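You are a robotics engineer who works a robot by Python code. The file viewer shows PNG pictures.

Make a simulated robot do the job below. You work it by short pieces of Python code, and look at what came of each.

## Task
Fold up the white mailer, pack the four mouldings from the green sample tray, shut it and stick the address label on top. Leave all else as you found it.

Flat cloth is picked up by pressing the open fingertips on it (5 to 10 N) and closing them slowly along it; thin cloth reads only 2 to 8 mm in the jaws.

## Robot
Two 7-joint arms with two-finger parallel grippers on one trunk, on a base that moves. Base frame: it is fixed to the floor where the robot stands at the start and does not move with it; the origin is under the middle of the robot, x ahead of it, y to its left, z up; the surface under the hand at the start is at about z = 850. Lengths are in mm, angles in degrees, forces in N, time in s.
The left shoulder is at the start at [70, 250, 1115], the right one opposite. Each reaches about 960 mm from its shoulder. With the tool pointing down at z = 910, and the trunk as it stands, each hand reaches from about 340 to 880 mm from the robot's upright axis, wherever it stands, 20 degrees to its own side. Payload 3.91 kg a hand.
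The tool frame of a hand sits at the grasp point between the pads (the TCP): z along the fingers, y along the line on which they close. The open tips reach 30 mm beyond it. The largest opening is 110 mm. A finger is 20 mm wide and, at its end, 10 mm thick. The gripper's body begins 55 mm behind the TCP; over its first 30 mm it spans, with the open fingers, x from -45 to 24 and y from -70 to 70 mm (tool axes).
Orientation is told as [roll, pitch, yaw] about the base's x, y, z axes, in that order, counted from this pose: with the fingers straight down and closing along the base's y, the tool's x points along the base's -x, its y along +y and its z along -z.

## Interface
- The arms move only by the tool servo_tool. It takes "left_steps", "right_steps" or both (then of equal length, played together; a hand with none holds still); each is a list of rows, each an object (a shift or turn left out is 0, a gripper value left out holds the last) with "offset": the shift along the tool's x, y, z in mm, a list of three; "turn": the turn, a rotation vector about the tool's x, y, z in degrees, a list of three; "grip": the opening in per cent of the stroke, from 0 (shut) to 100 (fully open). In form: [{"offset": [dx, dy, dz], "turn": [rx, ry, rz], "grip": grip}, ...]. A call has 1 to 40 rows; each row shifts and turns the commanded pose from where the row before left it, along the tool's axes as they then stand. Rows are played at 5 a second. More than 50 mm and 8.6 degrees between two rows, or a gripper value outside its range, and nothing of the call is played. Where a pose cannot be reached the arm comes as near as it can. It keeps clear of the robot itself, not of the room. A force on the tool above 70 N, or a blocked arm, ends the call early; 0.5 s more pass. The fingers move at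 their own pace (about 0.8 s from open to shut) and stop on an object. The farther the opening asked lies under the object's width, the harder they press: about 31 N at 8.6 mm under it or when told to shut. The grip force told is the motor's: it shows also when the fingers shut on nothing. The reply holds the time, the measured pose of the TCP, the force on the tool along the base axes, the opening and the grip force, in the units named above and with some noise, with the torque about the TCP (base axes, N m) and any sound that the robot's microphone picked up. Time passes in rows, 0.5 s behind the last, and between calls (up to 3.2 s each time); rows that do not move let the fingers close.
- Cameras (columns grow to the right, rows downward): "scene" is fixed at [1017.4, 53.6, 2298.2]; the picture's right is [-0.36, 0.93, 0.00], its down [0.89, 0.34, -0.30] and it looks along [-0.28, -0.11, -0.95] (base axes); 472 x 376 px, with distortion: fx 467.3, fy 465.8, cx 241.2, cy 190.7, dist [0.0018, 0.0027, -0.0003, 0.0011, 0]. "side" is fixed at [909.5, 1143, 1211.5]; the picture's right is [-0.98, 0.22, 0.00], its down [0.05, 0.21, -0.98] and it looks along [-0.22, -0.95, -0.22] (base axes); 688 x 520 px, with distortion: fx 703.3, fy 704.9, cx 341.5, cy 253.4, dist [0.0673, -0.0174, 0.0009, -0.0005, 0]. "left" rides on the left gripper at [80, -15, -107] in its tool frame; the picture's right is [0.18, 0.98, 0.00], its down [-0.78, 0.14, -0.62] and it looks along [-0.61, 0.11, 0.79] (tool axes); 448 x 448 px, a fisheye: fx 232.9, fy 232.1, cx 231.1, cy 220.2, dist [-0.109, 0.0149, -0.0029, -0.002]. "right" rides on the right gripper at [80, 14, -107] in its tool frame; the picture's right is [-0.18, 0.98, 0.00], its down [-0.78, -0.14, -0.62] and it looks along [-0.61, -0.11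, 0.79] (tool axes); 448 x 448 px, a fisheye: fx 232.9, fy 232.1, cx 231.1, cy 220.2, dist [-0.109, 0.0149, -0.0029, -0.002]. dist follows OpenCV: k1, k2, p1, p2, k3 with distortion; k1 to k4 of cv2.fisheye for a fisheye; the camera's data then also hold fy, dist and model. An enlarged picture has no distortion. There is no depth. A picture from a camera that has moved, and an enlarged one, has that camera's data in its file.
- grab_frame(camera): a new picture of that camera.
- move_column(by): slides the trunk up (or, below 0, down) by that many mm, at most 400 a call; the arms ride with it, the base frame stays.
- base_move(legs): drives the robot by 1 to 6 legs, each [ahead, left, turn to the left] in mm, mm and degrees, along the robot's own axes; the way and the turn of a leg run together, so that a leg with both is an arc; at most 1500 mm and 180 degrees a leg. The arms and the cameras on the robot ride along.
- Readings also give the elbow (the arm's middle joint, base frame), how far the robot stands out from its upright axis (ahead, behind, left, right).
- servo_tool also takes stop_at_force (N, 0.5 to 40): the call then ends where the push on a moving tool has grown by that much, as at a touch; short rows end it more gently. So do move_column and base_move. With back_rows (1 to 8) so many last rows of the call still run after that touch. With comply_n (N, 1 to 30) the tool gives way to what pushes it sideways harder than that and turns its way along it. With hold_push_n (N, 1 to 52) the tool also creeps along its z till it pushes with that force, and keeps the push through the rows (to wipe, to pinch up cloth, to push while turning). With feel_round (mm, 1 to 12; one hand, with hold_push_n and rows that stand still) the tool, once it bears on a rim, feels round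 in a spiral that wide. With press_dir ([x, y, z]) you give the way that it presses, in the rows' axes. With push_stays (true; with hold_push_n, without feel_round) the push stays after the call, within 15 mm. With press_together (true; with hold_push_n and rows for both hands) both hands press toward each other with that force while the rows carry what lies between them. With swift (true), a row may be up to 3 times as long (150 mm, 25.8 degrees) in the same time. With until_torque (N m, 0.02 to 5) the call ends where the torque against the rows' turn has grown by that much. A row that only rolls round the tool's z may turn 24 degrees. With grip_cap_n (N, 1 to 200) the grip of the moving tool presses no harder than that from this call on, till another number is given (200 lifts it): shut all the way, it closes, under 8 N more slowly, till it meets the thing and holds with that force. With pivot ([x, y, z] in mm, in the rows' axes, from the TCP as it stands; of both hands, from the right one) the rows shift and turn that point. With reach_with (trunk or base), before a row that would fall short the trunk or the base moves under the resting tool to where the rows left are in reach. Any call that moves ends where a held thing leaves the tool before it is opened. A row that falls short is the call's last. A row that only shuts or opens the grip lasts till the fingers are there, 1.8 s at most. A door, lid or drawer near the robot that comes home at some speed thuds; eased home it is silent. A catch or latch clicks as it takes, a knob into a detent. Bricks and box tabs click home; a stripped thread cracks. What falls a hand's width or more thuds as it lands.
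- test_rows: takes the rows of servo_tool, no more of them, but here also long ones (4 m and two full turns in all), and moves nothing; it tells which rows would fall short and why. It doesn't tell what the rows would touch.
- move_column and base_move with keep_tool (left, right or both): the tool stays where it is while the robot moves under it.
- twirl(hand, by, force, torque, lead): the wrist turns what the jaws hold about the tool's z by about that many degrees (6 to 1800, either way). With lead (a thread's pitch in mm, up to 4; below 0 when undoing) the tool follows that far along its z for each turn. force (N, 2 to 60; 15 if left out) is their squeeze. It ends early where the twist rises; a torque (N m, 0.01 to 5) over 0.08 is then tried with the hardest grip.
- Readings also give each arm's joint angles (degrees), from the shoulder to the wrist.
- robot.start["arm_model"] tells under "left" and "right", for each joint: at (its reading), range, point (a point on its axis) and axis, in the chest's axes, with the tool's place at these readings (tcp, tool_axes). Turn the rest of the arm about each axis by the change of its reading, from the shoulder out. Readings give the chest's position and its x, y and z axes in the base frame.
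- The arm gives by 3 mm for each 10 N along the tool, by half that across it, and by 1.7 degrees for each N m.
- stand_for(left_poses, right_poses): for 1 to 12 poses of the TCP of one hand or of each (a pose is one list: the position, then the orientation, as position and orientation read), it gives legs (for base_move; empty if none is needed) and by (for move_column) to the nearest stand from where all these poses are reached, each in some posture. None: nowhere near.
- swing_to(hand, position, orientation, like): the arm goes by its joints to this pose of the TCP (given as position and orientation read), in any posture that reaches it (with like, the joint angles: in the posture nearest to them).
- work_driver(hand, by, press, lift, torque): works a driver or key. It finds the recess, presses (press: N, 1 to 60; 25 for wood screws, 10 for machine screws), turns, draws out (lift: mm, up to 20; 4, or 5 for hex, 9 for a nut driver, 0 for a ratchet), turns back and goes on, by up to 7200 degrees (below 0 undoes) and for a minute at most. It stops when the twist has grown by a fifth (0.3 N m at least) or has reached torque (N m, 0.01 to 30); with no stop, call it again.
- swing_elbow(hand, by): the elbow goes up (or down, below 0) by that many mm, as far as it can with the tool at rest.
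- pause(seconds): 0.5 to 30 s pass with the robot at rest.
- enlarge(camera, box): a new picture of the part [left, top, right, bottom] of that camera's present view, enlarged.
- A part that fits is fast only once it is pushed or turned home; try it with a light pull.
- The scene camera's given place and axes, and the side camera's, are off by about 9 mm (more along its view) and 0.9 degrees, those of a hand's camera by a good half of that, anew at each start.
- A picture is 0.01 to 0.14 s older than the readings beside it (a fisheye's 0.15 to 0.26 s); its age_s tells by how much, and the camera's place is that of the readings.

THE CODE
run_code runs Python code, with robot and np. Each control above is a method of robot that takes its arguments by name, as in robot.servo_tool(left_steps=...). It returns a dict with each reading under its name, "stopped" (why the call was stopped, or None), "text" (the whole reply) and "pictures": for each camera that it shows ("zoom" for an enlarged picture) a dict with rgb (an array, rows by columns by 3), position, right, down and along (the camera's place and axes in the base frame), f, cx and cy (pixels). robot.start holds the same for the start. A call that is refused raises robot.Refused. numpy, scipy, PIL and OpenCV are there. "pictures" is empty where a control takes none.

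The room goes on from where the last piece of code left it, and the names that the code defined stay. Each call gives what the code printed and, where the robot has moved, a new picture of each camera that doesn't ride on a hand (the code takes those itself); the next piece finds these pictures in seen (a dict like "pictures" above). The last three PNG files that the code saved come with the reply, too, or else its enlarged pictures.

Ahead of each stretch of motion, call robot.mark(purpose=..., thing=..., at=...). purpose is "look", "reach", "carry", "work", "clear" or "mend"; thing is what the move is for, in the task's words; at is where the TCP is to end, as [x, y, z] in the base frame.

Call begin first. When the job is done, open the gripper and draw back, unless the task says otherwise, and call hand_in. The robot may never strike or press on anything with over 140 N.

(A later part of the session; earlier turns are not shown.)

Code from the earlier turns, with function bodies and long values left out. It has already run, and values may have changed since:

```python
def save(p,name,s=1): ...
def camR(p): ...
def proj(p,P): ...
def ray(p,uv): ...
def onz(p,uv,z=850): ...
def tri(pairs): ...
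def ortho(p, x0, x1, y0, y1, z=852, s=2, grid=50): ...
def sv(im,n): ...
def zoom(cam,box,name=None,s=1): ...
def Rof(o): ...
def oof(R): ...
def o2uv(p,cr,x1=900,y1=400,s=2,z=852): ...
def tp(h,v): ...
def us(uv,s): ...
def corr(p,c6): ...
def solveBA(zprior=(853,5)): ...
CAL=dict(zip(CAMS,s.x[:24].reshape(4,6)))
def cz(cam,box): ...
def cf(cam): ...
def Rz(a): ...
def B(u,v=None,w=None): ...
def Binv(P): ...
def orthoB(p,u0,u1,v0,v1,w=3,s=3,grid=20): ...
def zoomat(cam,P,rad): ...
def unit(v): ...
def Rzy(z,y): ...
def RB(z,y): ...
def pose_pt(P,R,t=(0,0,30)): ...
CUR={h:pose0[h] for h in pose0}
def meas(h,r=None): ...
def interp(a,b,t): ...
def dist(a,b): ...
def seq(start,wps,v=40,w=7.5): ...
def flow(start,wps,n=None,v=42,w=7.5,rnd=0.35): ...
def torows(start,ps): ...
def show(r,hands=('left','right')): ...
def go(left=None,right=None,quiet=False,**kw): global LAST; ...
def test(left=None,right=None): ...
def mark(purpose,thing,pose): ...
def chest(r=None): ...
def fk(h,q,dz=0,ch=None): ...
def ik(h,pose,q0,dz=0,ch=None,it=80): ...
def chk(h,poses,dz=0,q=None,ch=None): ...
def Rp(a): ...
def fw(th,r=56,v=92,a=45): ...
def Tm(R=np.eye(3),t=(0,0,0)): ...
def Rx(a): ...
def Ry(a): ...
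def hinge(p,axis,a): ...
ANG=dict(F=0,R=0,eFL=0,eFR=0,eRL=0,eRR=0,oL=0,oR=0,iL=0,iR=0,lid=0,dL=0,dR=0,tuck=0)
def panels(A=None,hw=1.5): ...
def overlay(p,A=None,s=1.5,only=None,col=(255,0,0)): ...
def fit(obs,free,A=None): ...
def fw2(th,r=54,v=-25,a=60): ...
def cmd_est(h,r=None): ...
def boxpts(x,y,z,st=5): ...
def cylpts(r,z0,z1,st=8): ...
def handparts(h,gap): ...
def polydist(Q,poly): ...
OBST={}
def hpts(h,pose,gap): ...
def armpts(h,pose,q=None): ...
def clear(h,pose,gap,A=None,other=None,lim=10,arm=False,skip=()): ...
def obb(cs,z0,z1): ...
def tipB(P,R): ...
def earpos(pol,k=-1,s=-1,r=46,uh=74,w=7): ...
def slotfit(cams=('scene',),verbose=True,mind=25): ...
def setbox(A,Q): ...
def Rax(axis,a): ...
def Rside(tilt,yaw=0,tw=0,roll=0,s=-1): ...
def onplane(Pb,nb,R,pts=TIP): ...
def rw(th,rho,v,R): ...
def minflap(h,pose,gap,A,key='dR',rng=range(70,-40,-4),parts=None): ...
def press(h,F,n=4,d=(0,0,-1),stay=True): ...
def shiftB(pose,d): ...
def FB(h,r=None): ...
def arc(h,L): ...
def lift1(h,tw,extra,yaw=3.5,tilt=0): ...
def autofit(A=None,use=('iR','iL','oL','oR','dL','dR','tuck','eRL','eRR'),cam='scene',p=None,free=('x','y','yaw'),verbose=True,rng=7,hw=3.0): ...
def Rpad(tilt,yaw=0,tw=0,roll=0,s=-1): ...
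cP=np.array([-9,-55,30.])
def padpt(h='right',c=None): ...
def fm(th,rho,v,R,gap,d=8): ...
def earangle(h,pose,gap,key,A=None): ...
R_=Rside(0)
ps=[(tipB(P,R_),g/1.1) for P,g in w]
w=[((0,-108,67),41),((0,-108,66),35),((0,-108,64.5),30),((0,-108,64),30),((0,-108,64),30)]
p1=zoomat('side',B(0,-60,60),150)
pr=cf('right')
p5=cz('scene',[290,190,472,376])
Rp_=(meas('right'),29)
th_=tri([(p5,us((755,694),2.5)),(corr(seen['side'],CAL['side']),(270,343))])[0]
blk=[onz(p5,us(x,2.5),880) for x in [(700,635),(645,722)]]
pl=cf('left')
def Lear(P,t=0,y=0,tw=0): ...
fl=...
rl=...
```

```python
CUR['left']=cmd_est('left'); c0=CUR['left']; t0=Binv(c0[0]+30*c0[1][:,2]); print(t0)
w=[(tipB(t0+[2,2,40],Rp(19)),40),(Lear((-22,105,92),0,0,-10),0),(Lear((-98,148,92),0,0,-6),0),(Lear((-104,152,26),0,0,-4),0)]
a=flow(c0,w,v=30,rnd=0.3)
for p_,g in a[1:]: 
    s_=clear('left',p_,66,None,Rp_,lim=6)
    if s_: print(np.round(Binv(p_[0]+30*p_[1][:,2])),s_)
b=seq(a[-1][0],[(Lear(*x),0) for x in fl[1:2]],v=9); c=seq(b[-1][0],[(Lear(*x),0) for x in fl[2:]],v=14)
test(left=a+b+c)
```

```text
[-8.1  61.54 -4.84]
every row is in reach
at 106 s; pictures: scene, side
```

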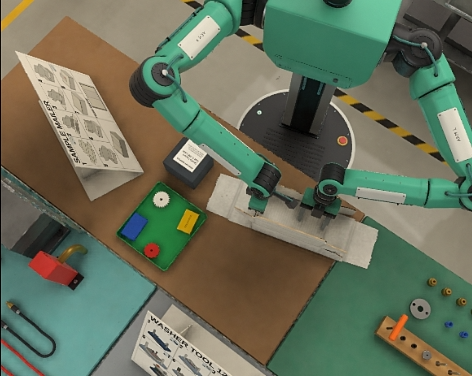

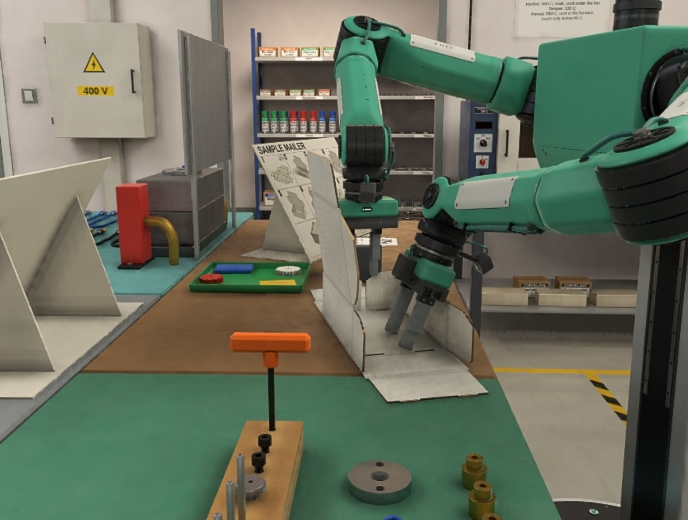

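```python
mark('reach','front left ear',a[-1][0])
r=go(left=a); print(CUR['left'][0]-meas('left')[0],FB('right'))
CUR['left']=meas('left')
b=seq(CUR['left'],[(Lear((-84,156,23)),0),(Lear(*fl[1]),0)],v=5)
mark('work','fold the front left ear in',c[-1][0])
r=go(left=b,stop_at_force=9); print(FB('left'),FB('right'))
p1=zoomat('side',B(-30,120,50),130); sv(overlay(p1,dict(eFL=18),1.5),'a.png')
```

```text
t 109.1 stopped: None
left tcp [503.7 248.  901.1] ori [-0.1, -3.3, -0.9] tipB [-105.48  155.65   21.35] F [0.1, 0.7, -0.4] T [0.03, 0.02, 0.02] gap 0.0 gf 21.6
   j [74.4, 60.6, -95.6, 131.3, -111.7, 79.8, -107.8] elbow [363.6, 588.8, 1157.2]
  >> left joints allow a turn about the tool's z of: [60.0, -300.0]
[ 1.11 -3.73  4.63] [-3.9 -1.4 28.2]
t 111.0 stopped: None
left tcp [535.8 247.7 901.4] ori [-0.1, 0.1, -0.2] tipB [-75.16 155.39  21.6 ] F [-1.5, 0.1, 0.3] T [0.01, 0.01, -0.01] gap 0.0 gf 22.1
   j [75.2, 57.8, -94.2, 124.2, -106.1, 80.8, -112.1] elbow [381.7, 576.3, 1156.9]
  >> left joints allow a turn about the tool's z of: [60.0, -290.0]
[-1.5  0.1  0.3] [-4.6 -0.5 27.6]
at 111 s; pictures: scene, side, a.png
```

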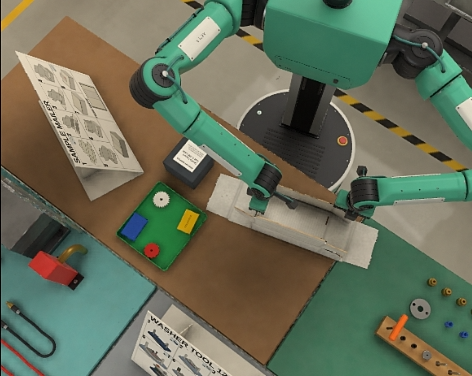

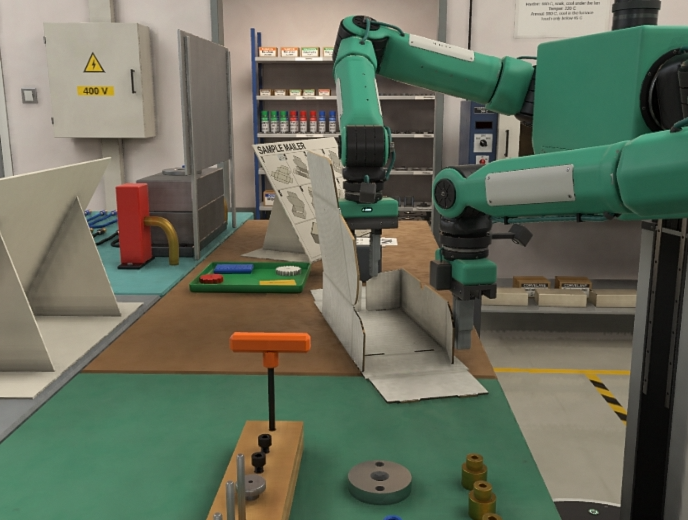

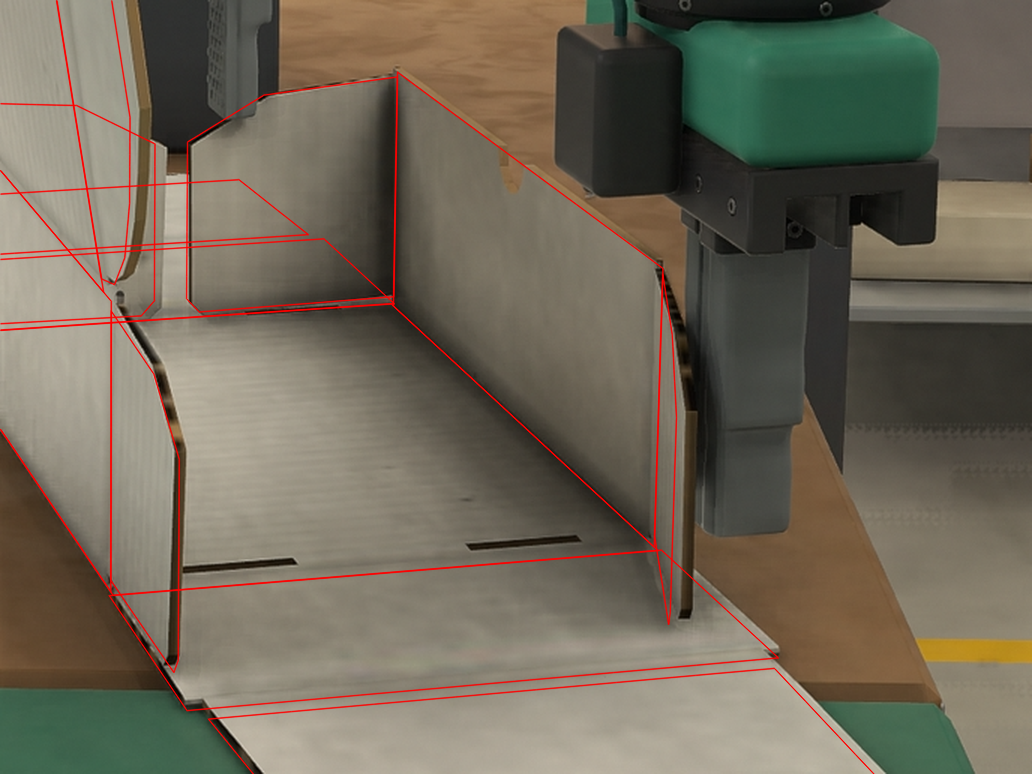

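```python
c=seq(CUR['left'],[(Lear(*x),0) for x in fl[2:]],v=14)
r=go(left=c+[c[-1]]*3); print(FB('left'),FB('right'))
p1=zoomat('side',B(-30,90,50),130); sv(overlay(p1,dict(eFL=174),1.5),'a.png')
pl=cf('left'); sv(overlay(pl,dict(eFL=174),2,only=('eRL','eFL','F','R','base','oL','iL')),'c.png')
```

```text
t 113.9 stopped: None
left tcp [559.4 166.4 891.5] ori [-0.1, 0.2, 0.1] tipB [-51.57  74.11  11.7 ] F [3.2, 1.8, 0.8] T [-0.04, 0.04, 0.05] gap 0.0 gf 22.2
   j [74.9, 44.4, -94.4, 118.7, -106.8, 82.2, -104.1] elbow [447.6, 517.4, 1137.6]
  >> left joints allow a turn about the tool's z of: [70.0, -290.0]
[3.74 1.44 0.92] [-6.02  0.02 29.39]
at 114 s; pictures: scene, side, a.png, c.png
```

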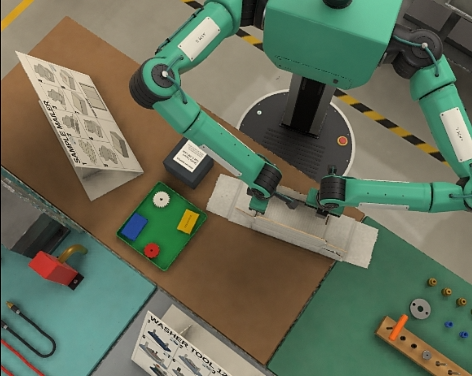

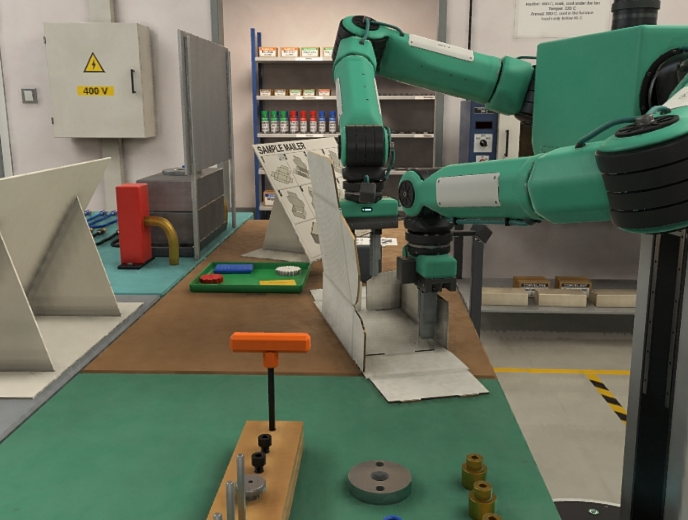

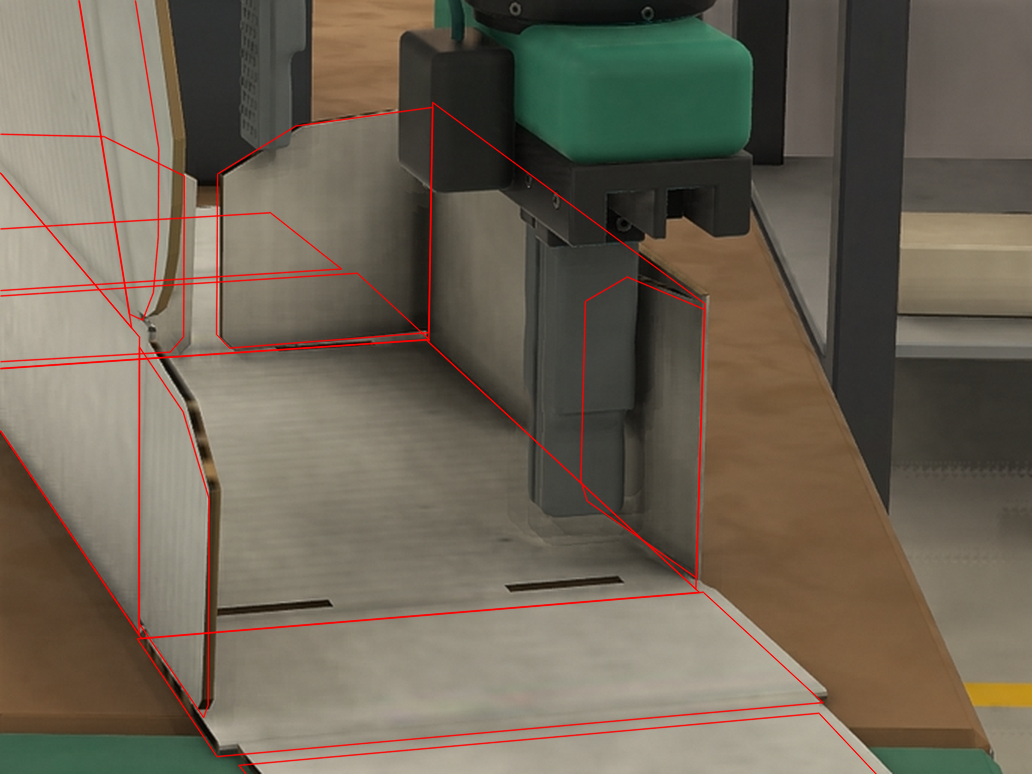

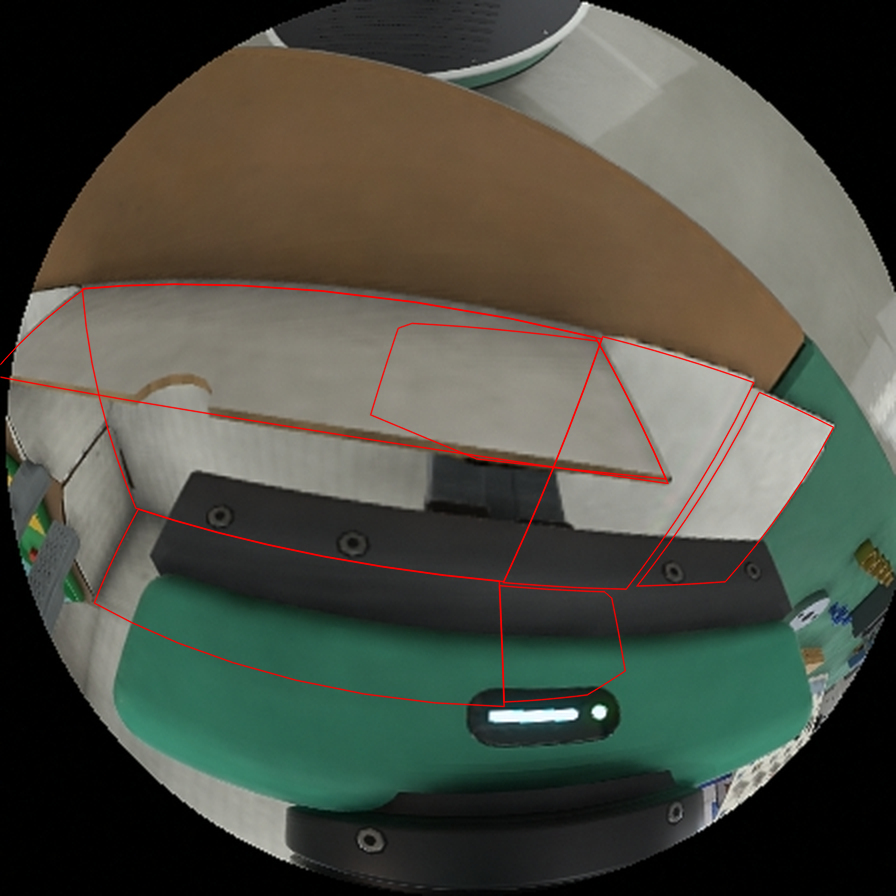

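```python
w=[(Lear((-36,84,16)),0),(Lear((-25,108,22),4),0),(Lear((-22,150,30),18),0),(Lear((25,200,36),38),0),(Lear((85,203,36),48),0),(Lear((102,180,33),52),0),(Lear((100,160,30),52),0)]
a=flow(CUR['left'],w,v=30,rnd=0.4)
for p_,g in a[3:]:
    s_=clear('left',p_,0,dict(eFL=88),Rp_,lim=7)
    if s_: print(np.round(Binv(p_[0]+30*p_[1][:,2])),s_)
rl=[((100,158,30),52,0,0),((72,158,28),50,0,-5),((48,149,27),47,0,-12),((31,128,25),42,0,-17),((27,105,23),37,0,-20),((36,87,20),32,0,-22),((47,79,18),28,0,-23),((55,76,16),26,0,-23)]
print(clear('left',Lear(*rl[-1]),0,dict(eFL=88,eRL=172),Rp_)); print(clear('left',Lear(*rl[4]),0,dict(eFL=88,eRL=112),Rp_))
test(left=a+seq(a[-1][0],[(Lear(*x),0) for x in rl[1:]],v=14))
```

```text
f+~base 5; f+~R 6; f+~eRL 1; f+~table 8; f-~base 9; f-~R 6; f-~eRL -0
f+~eRL 8; f-~eFL 6; f-~eRL 1
every row is in reach
at 114 s; pictures: scene, side
```

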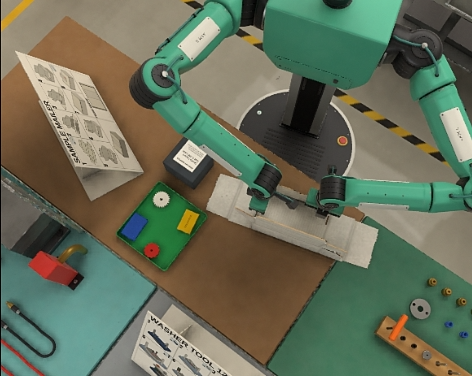

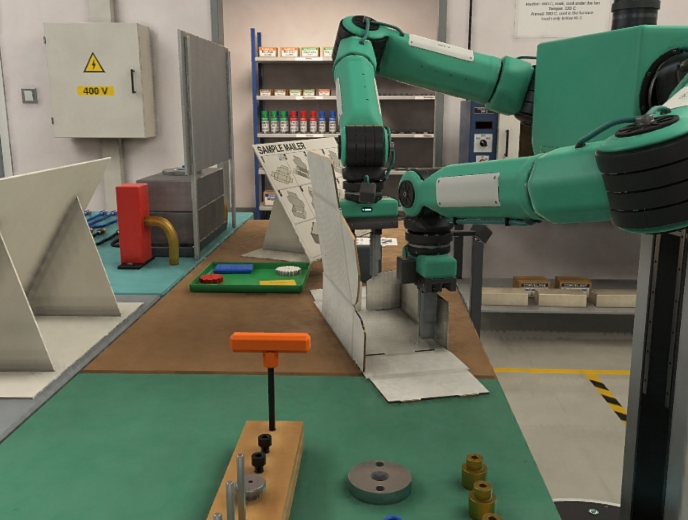

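```python
mark('reach','rear left ear',a[-1][0])
r=go(left=a); print(CUR['left'][0]-meas('left')[0],FB('right'))
p1=zoomat('side',B(0,110,50),130); sv(overlay(p1,dict(eFL=88),1.5),'b.png')
mark('work','fold the rear left ear in',Lear(*rl[-1]))
r=go(left=seq(CUR['left'],[(Lear(*rl[1]),0)],v=5),stop_at_force=9); print(FB('left'))
if not r['stopped']:
    c=seq(CUR['left'],[(Lear(*x),0) for x in rl[2:]],v=14)
    r=go(left=c+[c[-1]]*3); print(FB('left'),FB('right'))
p1=zoomat('side',B(20,90,50),130); sv(overlay(p1,dict(eFL=88,eRL=172),1.5),'a.png')
pl=cf('left'); sv(overlay(pl,dict(eFL=88,eRL=172),2,only=('eRL','eFL','F','R','base','oL','iL')),'c.png')
```

```text
t 116.7 stopped: None
left tcp [711.7 274.4 894.4] ori [-52.2, 0.3, 0.2] tipB [100.78 158.54  26.21] F [0.1, 0.6, 0.5] T [0.01, -0.01, -0.01] gap 0.0 gf 22.1
   j [55.1, 53.2, -67.1, 80.8, -56.8, 64.8, -171.4] elbow [371.8, 558.3, 1078.5]
  >> left joints allow a turn about the tool's z of: [0.0, -360.0]
[-0.78  1.4   3.87] [-4.6  0.3 27.7]
t 118.7 stopped: None
left tcp [680.5 272.  895.7] ori [-50.1, -3.2, 4.0] tipB [ 72.27 156.94  26.69] F [1.1, -0.7, 0.8] T [0.0, -0.06, 0.02] gap 0.0 gf 21.6
   j [52.5, 59.0, -67.5, 91.6, -61.0, 55.6, -166.4] elbow [338.3, 583.5, 1089.7]
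  >> left joints allow a turn about the tool's z of: [10.0, -360.0]
[ 1.1 -0.7  0.8]
t 122.1 stopped: None
left tcp [654.5 180.4 889.6] ori [-28.0, -20.4, 10.8] tipB [55.34 76.11 14.97] F [-1.8, 0.3, 1.3] T [0.01, 0.01, -0.02] gap 0.0 gf 22.3
   j [58.5, 54.0, -78.2, 114.2, -121.9, 51.8, -111.3] elbow [376.0, 561.8, 1089.3]
  >> left joints allow a turn about the tool's z of: [110.0, -340.0]
[-1.93  0.84  1.03] [-3.96  1.64 28.02]
at 122 s; pictures: scene, side, b.png, a.png, c.png
```

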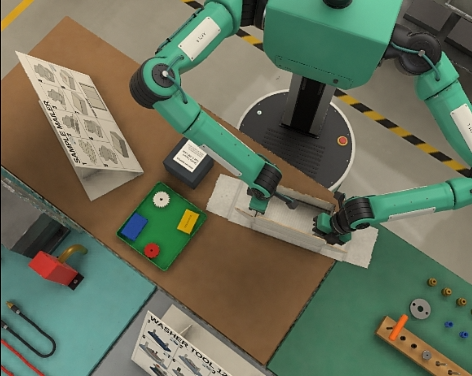

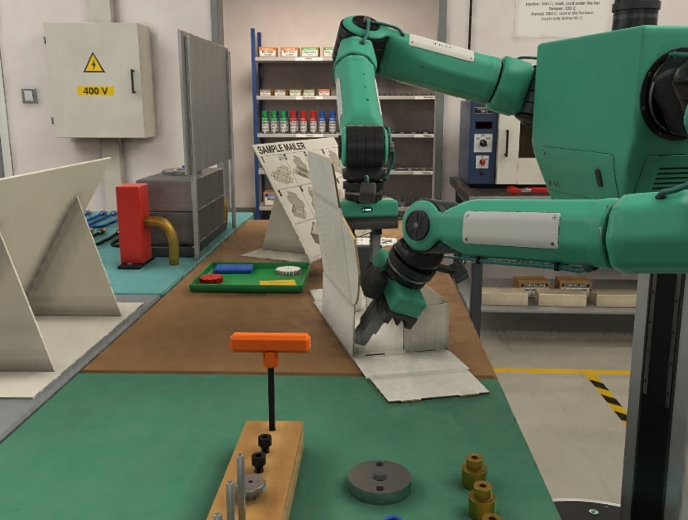

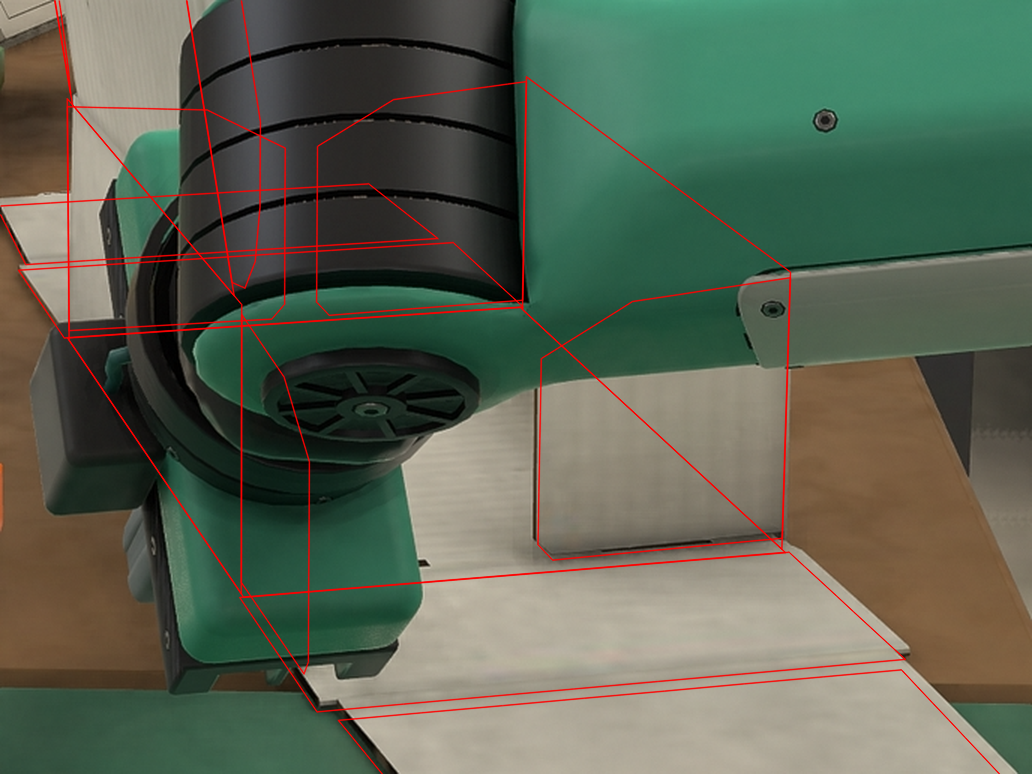

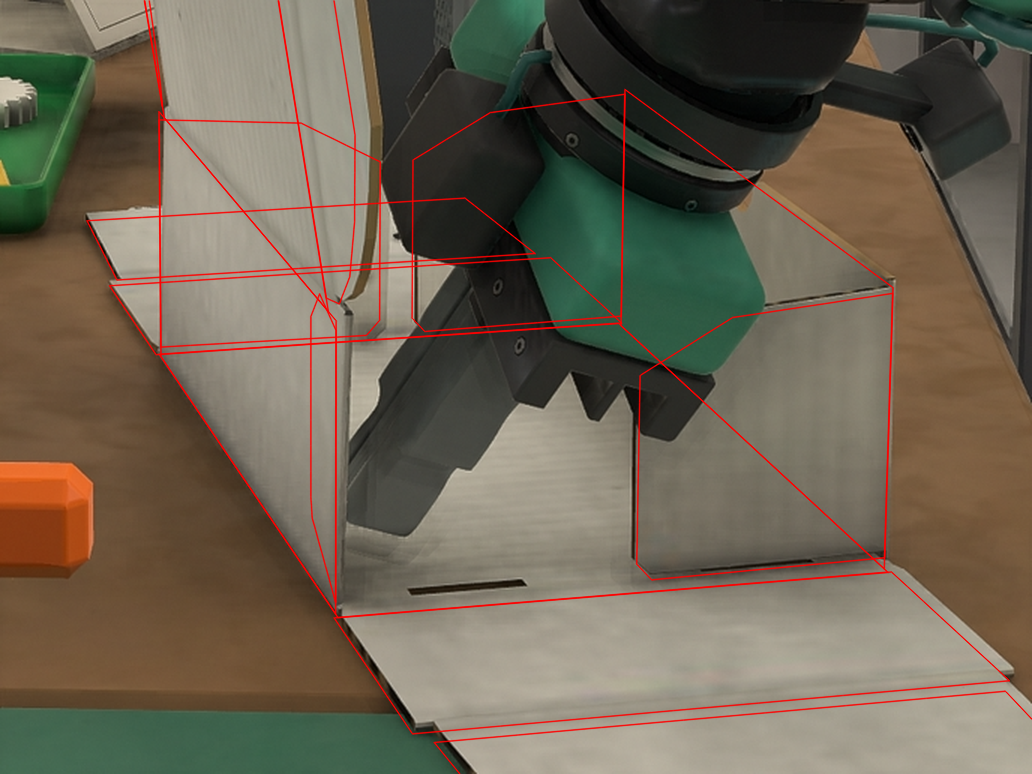

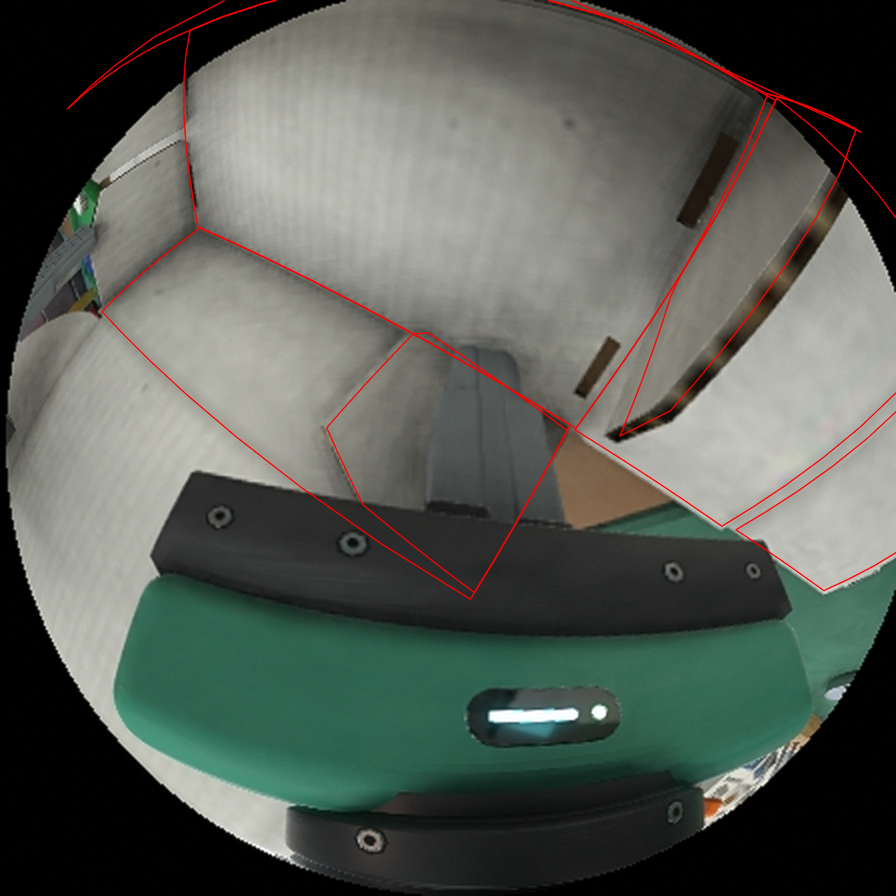

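```python
ANG.update(eFL=89,eRL=88,R=92,dL=2)
cPL=np.array([-9,55,30.])
def Lpad(P,t,y,tw,c=cPL): return pose_pt(B(*P),Rpad(t,y,tw,s=1),c)
w=[(Lear((38,86,20),31,0,-22),0),(Lear((27,106,25),34,0,-19),0),(Lear((22,145,32),26,0,-12),0),(Lear((8,205,34),10,-2,-3),100),(Lpad((10,275,16),2.5,-4,0),100),(Lpad((10,275,5),2.5,-4,0),100)]
a=flow(CUR['left'],w,v=26,rnd=0.4)
print([g for _,g in a])
for p_,g in a[3:]:
    s_=clear('left',p_,g*1.1,None,Rp_,lim=5)
    if s_: print(np.round(Binv(p_[0]+30*p_[1][:,2])),g,s_)
```

```text
[0, 0, 0, 0, 100, 100, 100, 100, 100, 100]
[ 19. 155.  32.] 100 f+~iL 2; f+~table 5; f-~eRL -1
[ 15. 177.  33.] 100 f-~eRL -0
[ -3. 221.   7.] 100 f+~table 5
at 122 s; pictures: none, as the robot has not moved
```

```python
def tipof(p): return Binv(p[0]+30*p[1][:,2])
a=[(p_,float(np.clip(2*(tipof(p_)[1]-150)/1.1,0,100))) for p_,g in a]
for p_,g in a[3:]: print(np.round(tipof(p_)),round(g),clear('left',p_,g*1.1,None,Rp_,lim=6))
mark('reach','edge of the left side panel',a[-1][0])
r=go(left=a+[a[-1]]*2); print(CUR['left'][0]-meas('left')[0],padpt('left',cPL),FB('right'))
pl=cz('left',[270,140,380,250]); sv(overlay(pl,None,2,only=('iL',)),'c.png')
p1=zoomat('side',B(0,170,40),150); sv(overlay(p1,None,1.5),'a.png')
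p2=zoomat('scene',B(0,60,40),260); sv(overlay(p2,None,2.5),'b.png')
```

```text
[ 24. 133.  30.] 0 
[ 19. 155.  32.] 10 
[ 15. 177.  33.] 48 
[ 10. 198.  33.] 87 
[  2. 213.  26.] 100 
[ -3. 221.  15.] 100 
[ -3. 221.   7.] 100 f+~table 5
t 124.9 stopped: None
left tcp [608.5 314.8 885.9] ori [-2.9, 0.1, -4.1] tipB [ -2.61 221.08   6.14] F [-0.3, -0.1, -0.2] T [0.0, 0.03, 0.0] gap 109.7 gf 0.0
   j [68.5, 60.6, -84.5, 109.8, -102.4, 79.3, -134.6] elbow [358.1, 588.1, 1140.0]
  >> left joints allow a turn about the tool's z of: [30.0, -310.0]
[-0.27 -0.47  1.27] [ 10.26 275.23   3.34] [-4.43  1.09 28.01]
at 125 s; pictures: scene, side, c.png, a.png, b.png
```

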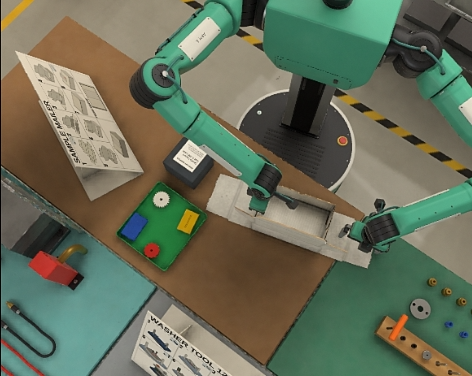

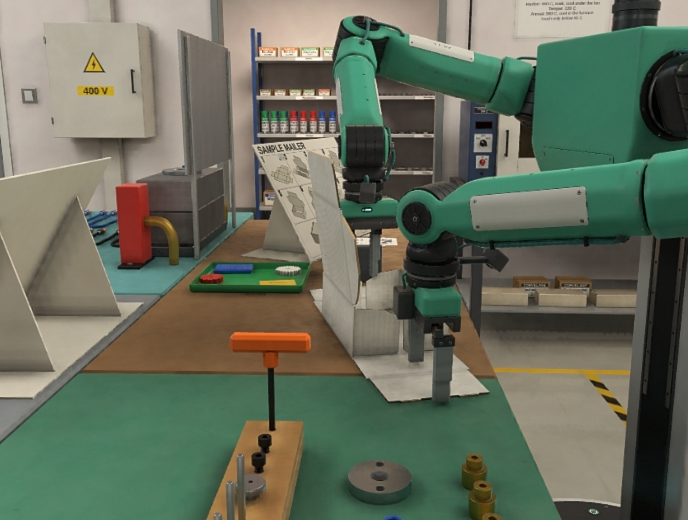

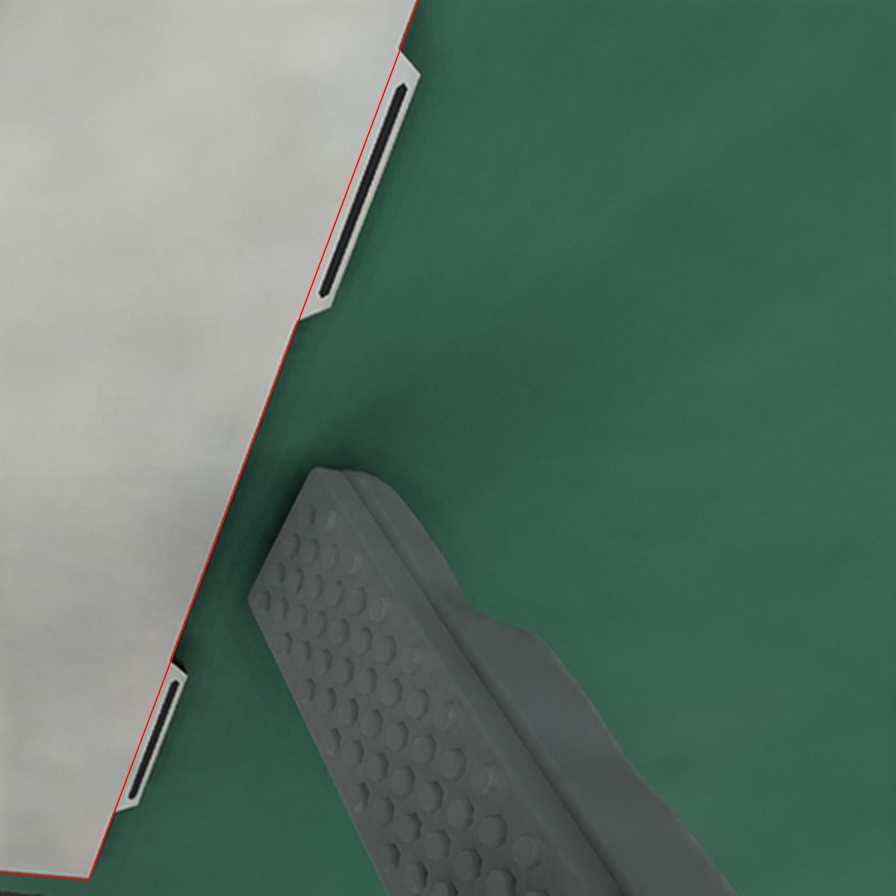

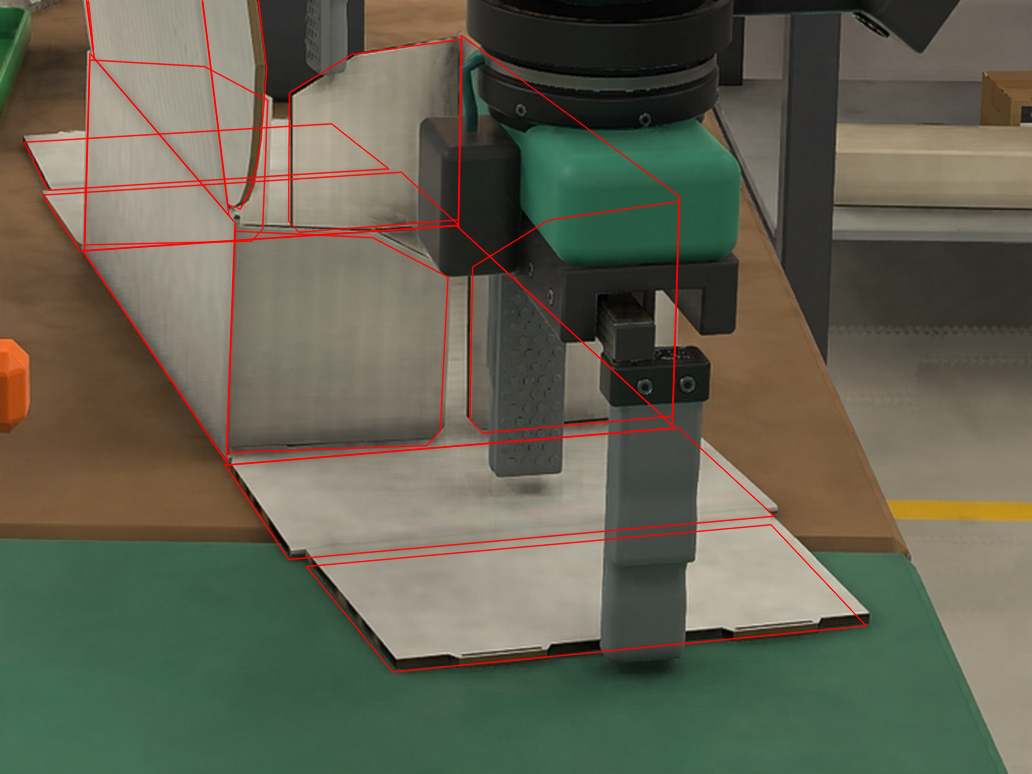

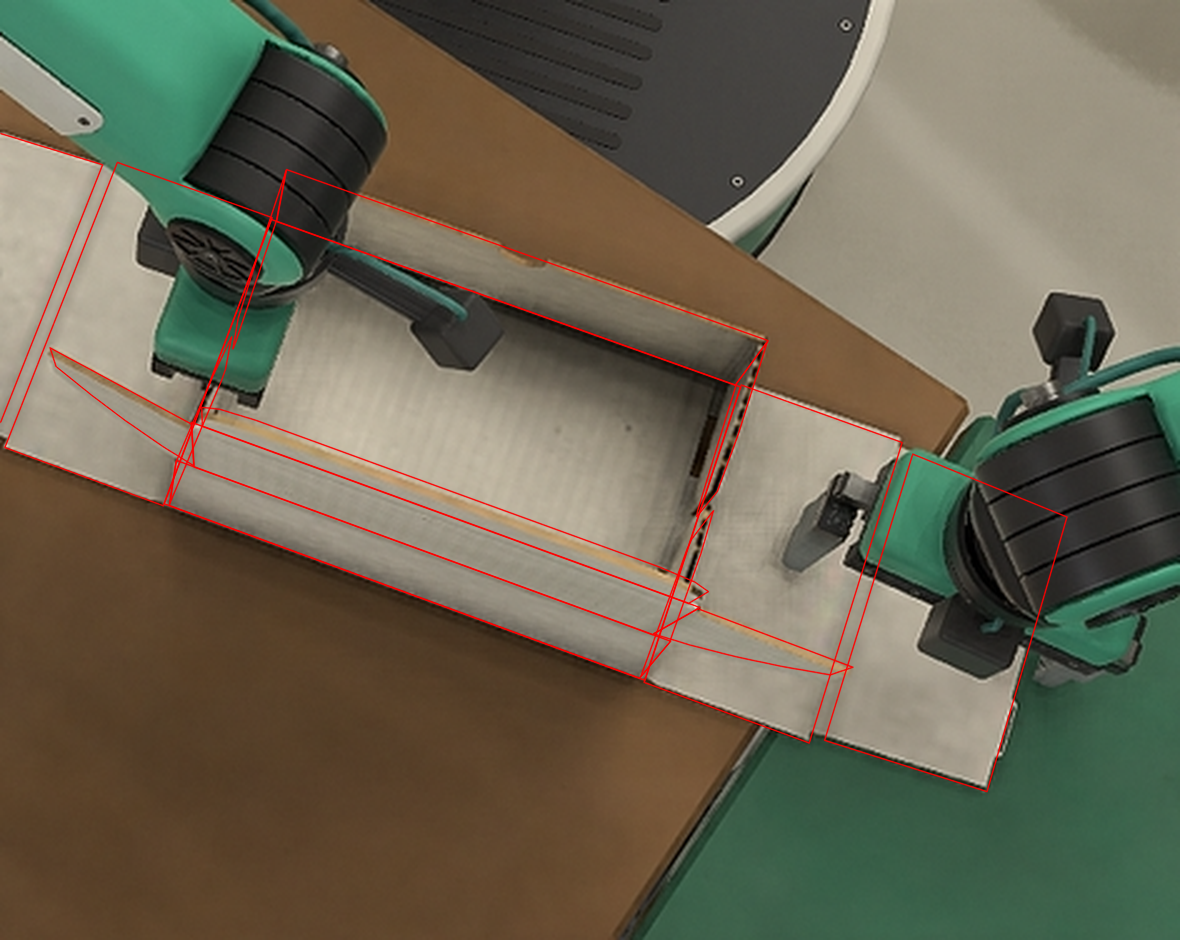

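```python
ps=cf('scene'); pd=cf('side'); pl=cf('left')
z1=zoomat('scene',B(0,80,30),260)
z2=zoomat('side',B(0,120,60),260)
import numpy as np
from PIL import Image
o1=overlay(z1,ANG,1.0); o2=overlay(z2,ANG,1.0); o3=overlay(pl,ANG,2.0)
print(type(o1))
sv(o1,'a1.png'); sv(o2,'a2.png'); sv(o3,'a3.png')
```

```text
<class 'numpy.ndarray'>
at 125 s; pictures: a1.png, a2.png, a3.png
```

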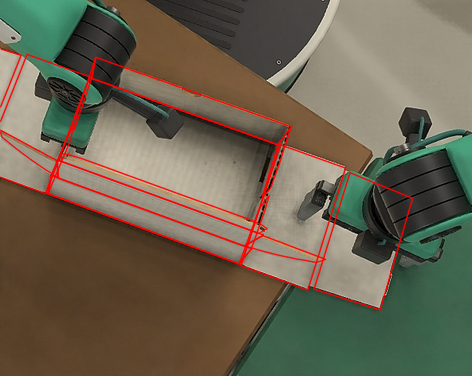

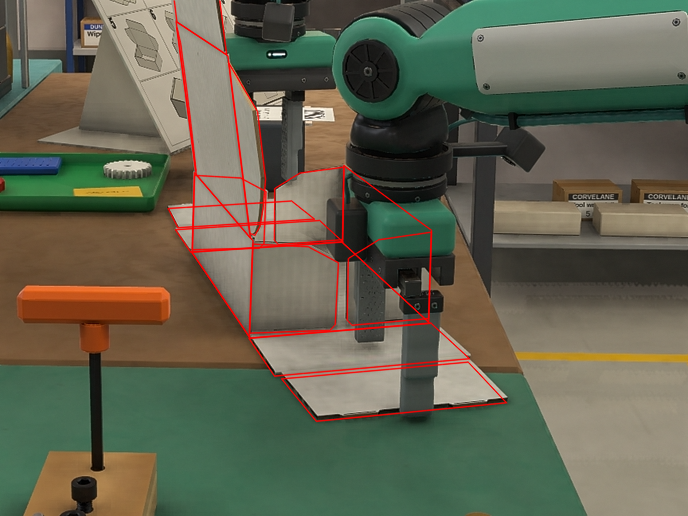

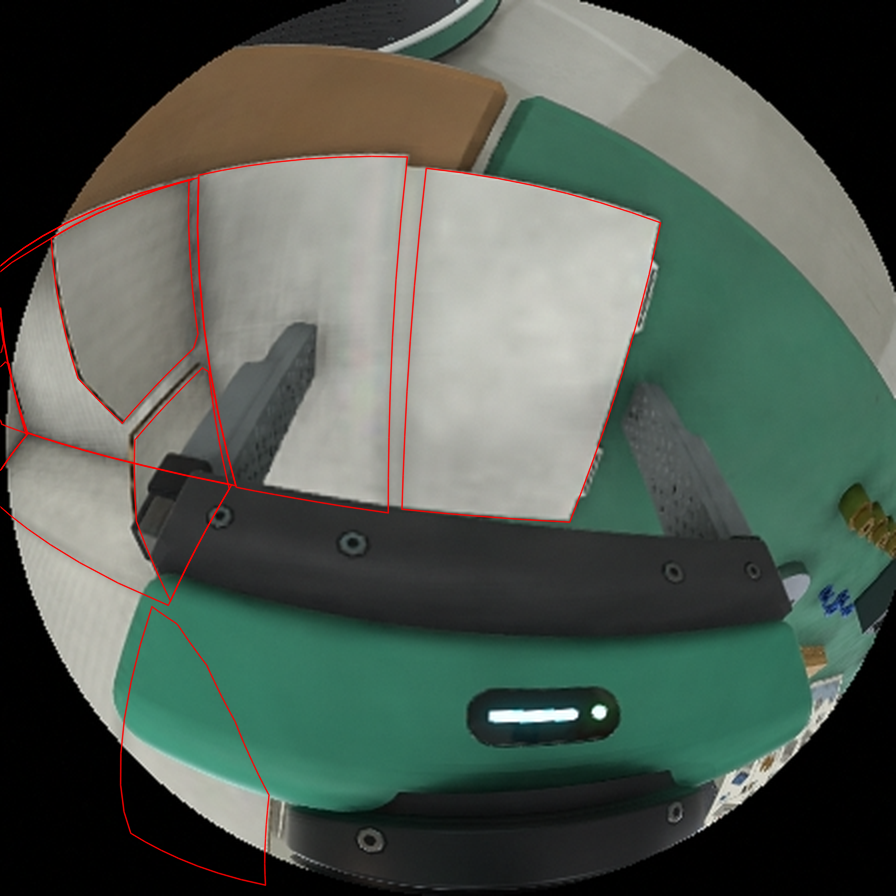

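```python
z2=zoomat('side',B(0,268,5),75)
z3=zoomat('left',B(10,270,3),50)
save(z2,'a1.png',1); save(z3,'a2.png',2)
print(cPL, cP)
print(Binv(padpt('left',cPL)) if False else padpt('left',cPL))
print(arc(20,155))
p=Lpad((10,275,5),2.5,-4,0); print(p)
print(Rpad(30,0,0,0,s=1), Rpad(0,0,-30,0,s=1))
```

```text
[-9. 55. 30.] [ -9. -55.  30.]
[ 10.26 275.23   3.34]
1.2957385106060144
(array([608.23, 314.33, 887.17]), array([[-1.  ,  0.07, -0.  ],
       [ 0.07,  1.  , -0.04],
       [ 0.  , -0.04, -1.  ]]))
[[-1.    0.   -0.  ]
 [ 0.    0.87 -0.5 ]
 [ 0.   -0.5  -0.87]] [[-0.87  0.    0.5 ]
 [ 0.    1.   -0.  ]
 [-0.5   0.   -0.87]]
at 125 s; pictures: a1.png, a2.png
```

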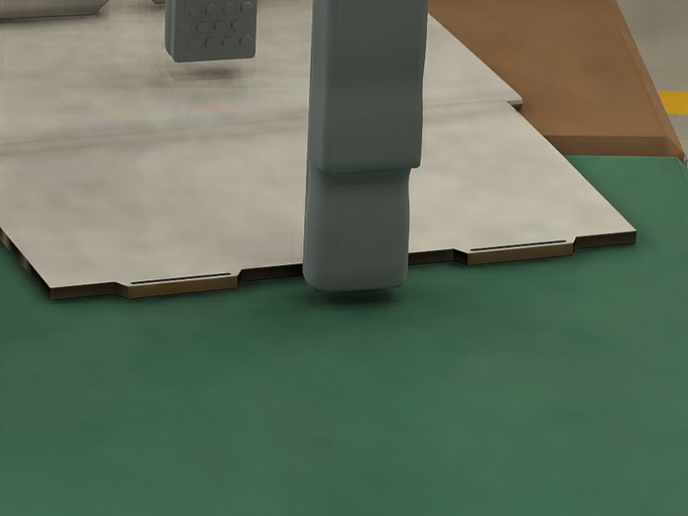

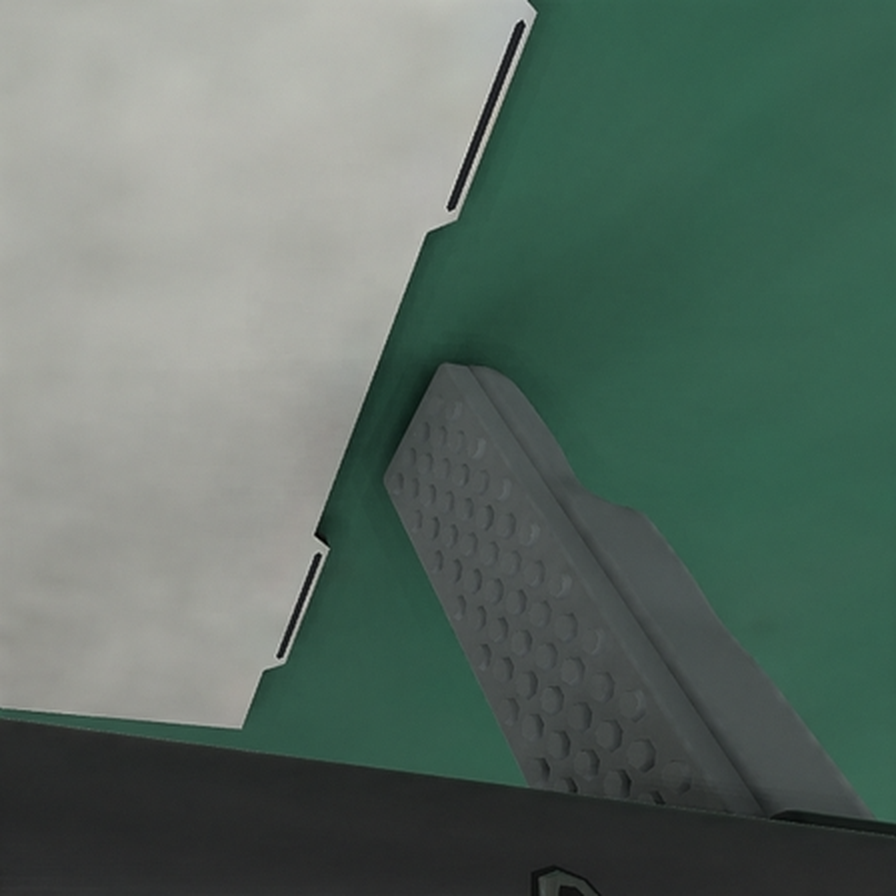

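```python
p1=Lpad((10,270.5,1.6),2.5,-4,0); p2=Lpad((10,265.7,1.4),2.5,-4,0)
mark('reach','mailer left side flap',p2)
r=go(left=seq(CUR['left'],[(p1,100,6),(p2,100,2.5),(p2,100),(p2,100)]),quiet=True)
print(r['stopped'],FB('left'),FB('right'),padpt('left',cPL))
```

```text
None [1.06 6.79 1.05] [-4.69 -0.82 28.74] [ 10.07 268.33   0.84]
at 126 s; pictures: scene, side
```

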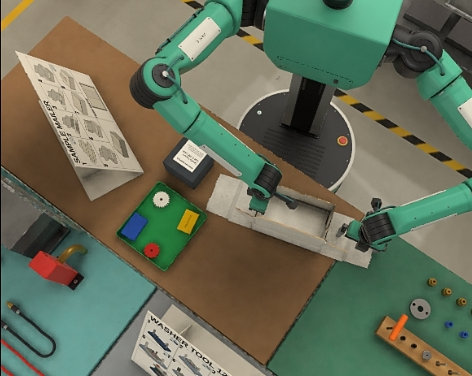

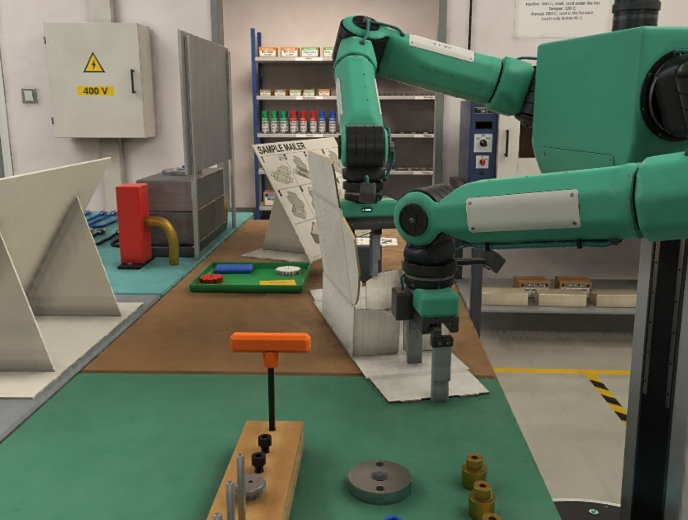

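```python
def LP(h,extra=0.0,t=2.5,y=-4,tw=0,c=cPL,u=10): return Lpad((u,265.7-arc(h,155)-extra,1.4+h),t,y,tw,c)
wps=[(LP(h,0.02*h),100,8) for h in (4,9,15,21,27)]
mark('work','mailer left side flap',wps[-1][0])
r=go(left=seq(CUR['left'],wps+[(wps[-1][0],100)]*2),quiet=True)
print(r['stopped'],FB('left'),FB('right'),padpt('left',cPL))
z2=zoomat('side',B(0,220,25),110)
z3=zoomat('left',B(10,266,27),50)
save(z2,'a1.png',1); save(z3,'a2.png',2)
```

```text
None [-0.96  5.54  0.99] [-4.1   1.35 27.59] [  9.07 264.9   26.74]
at 128 s; pictures: scene, side, a1.png, a2.png
```

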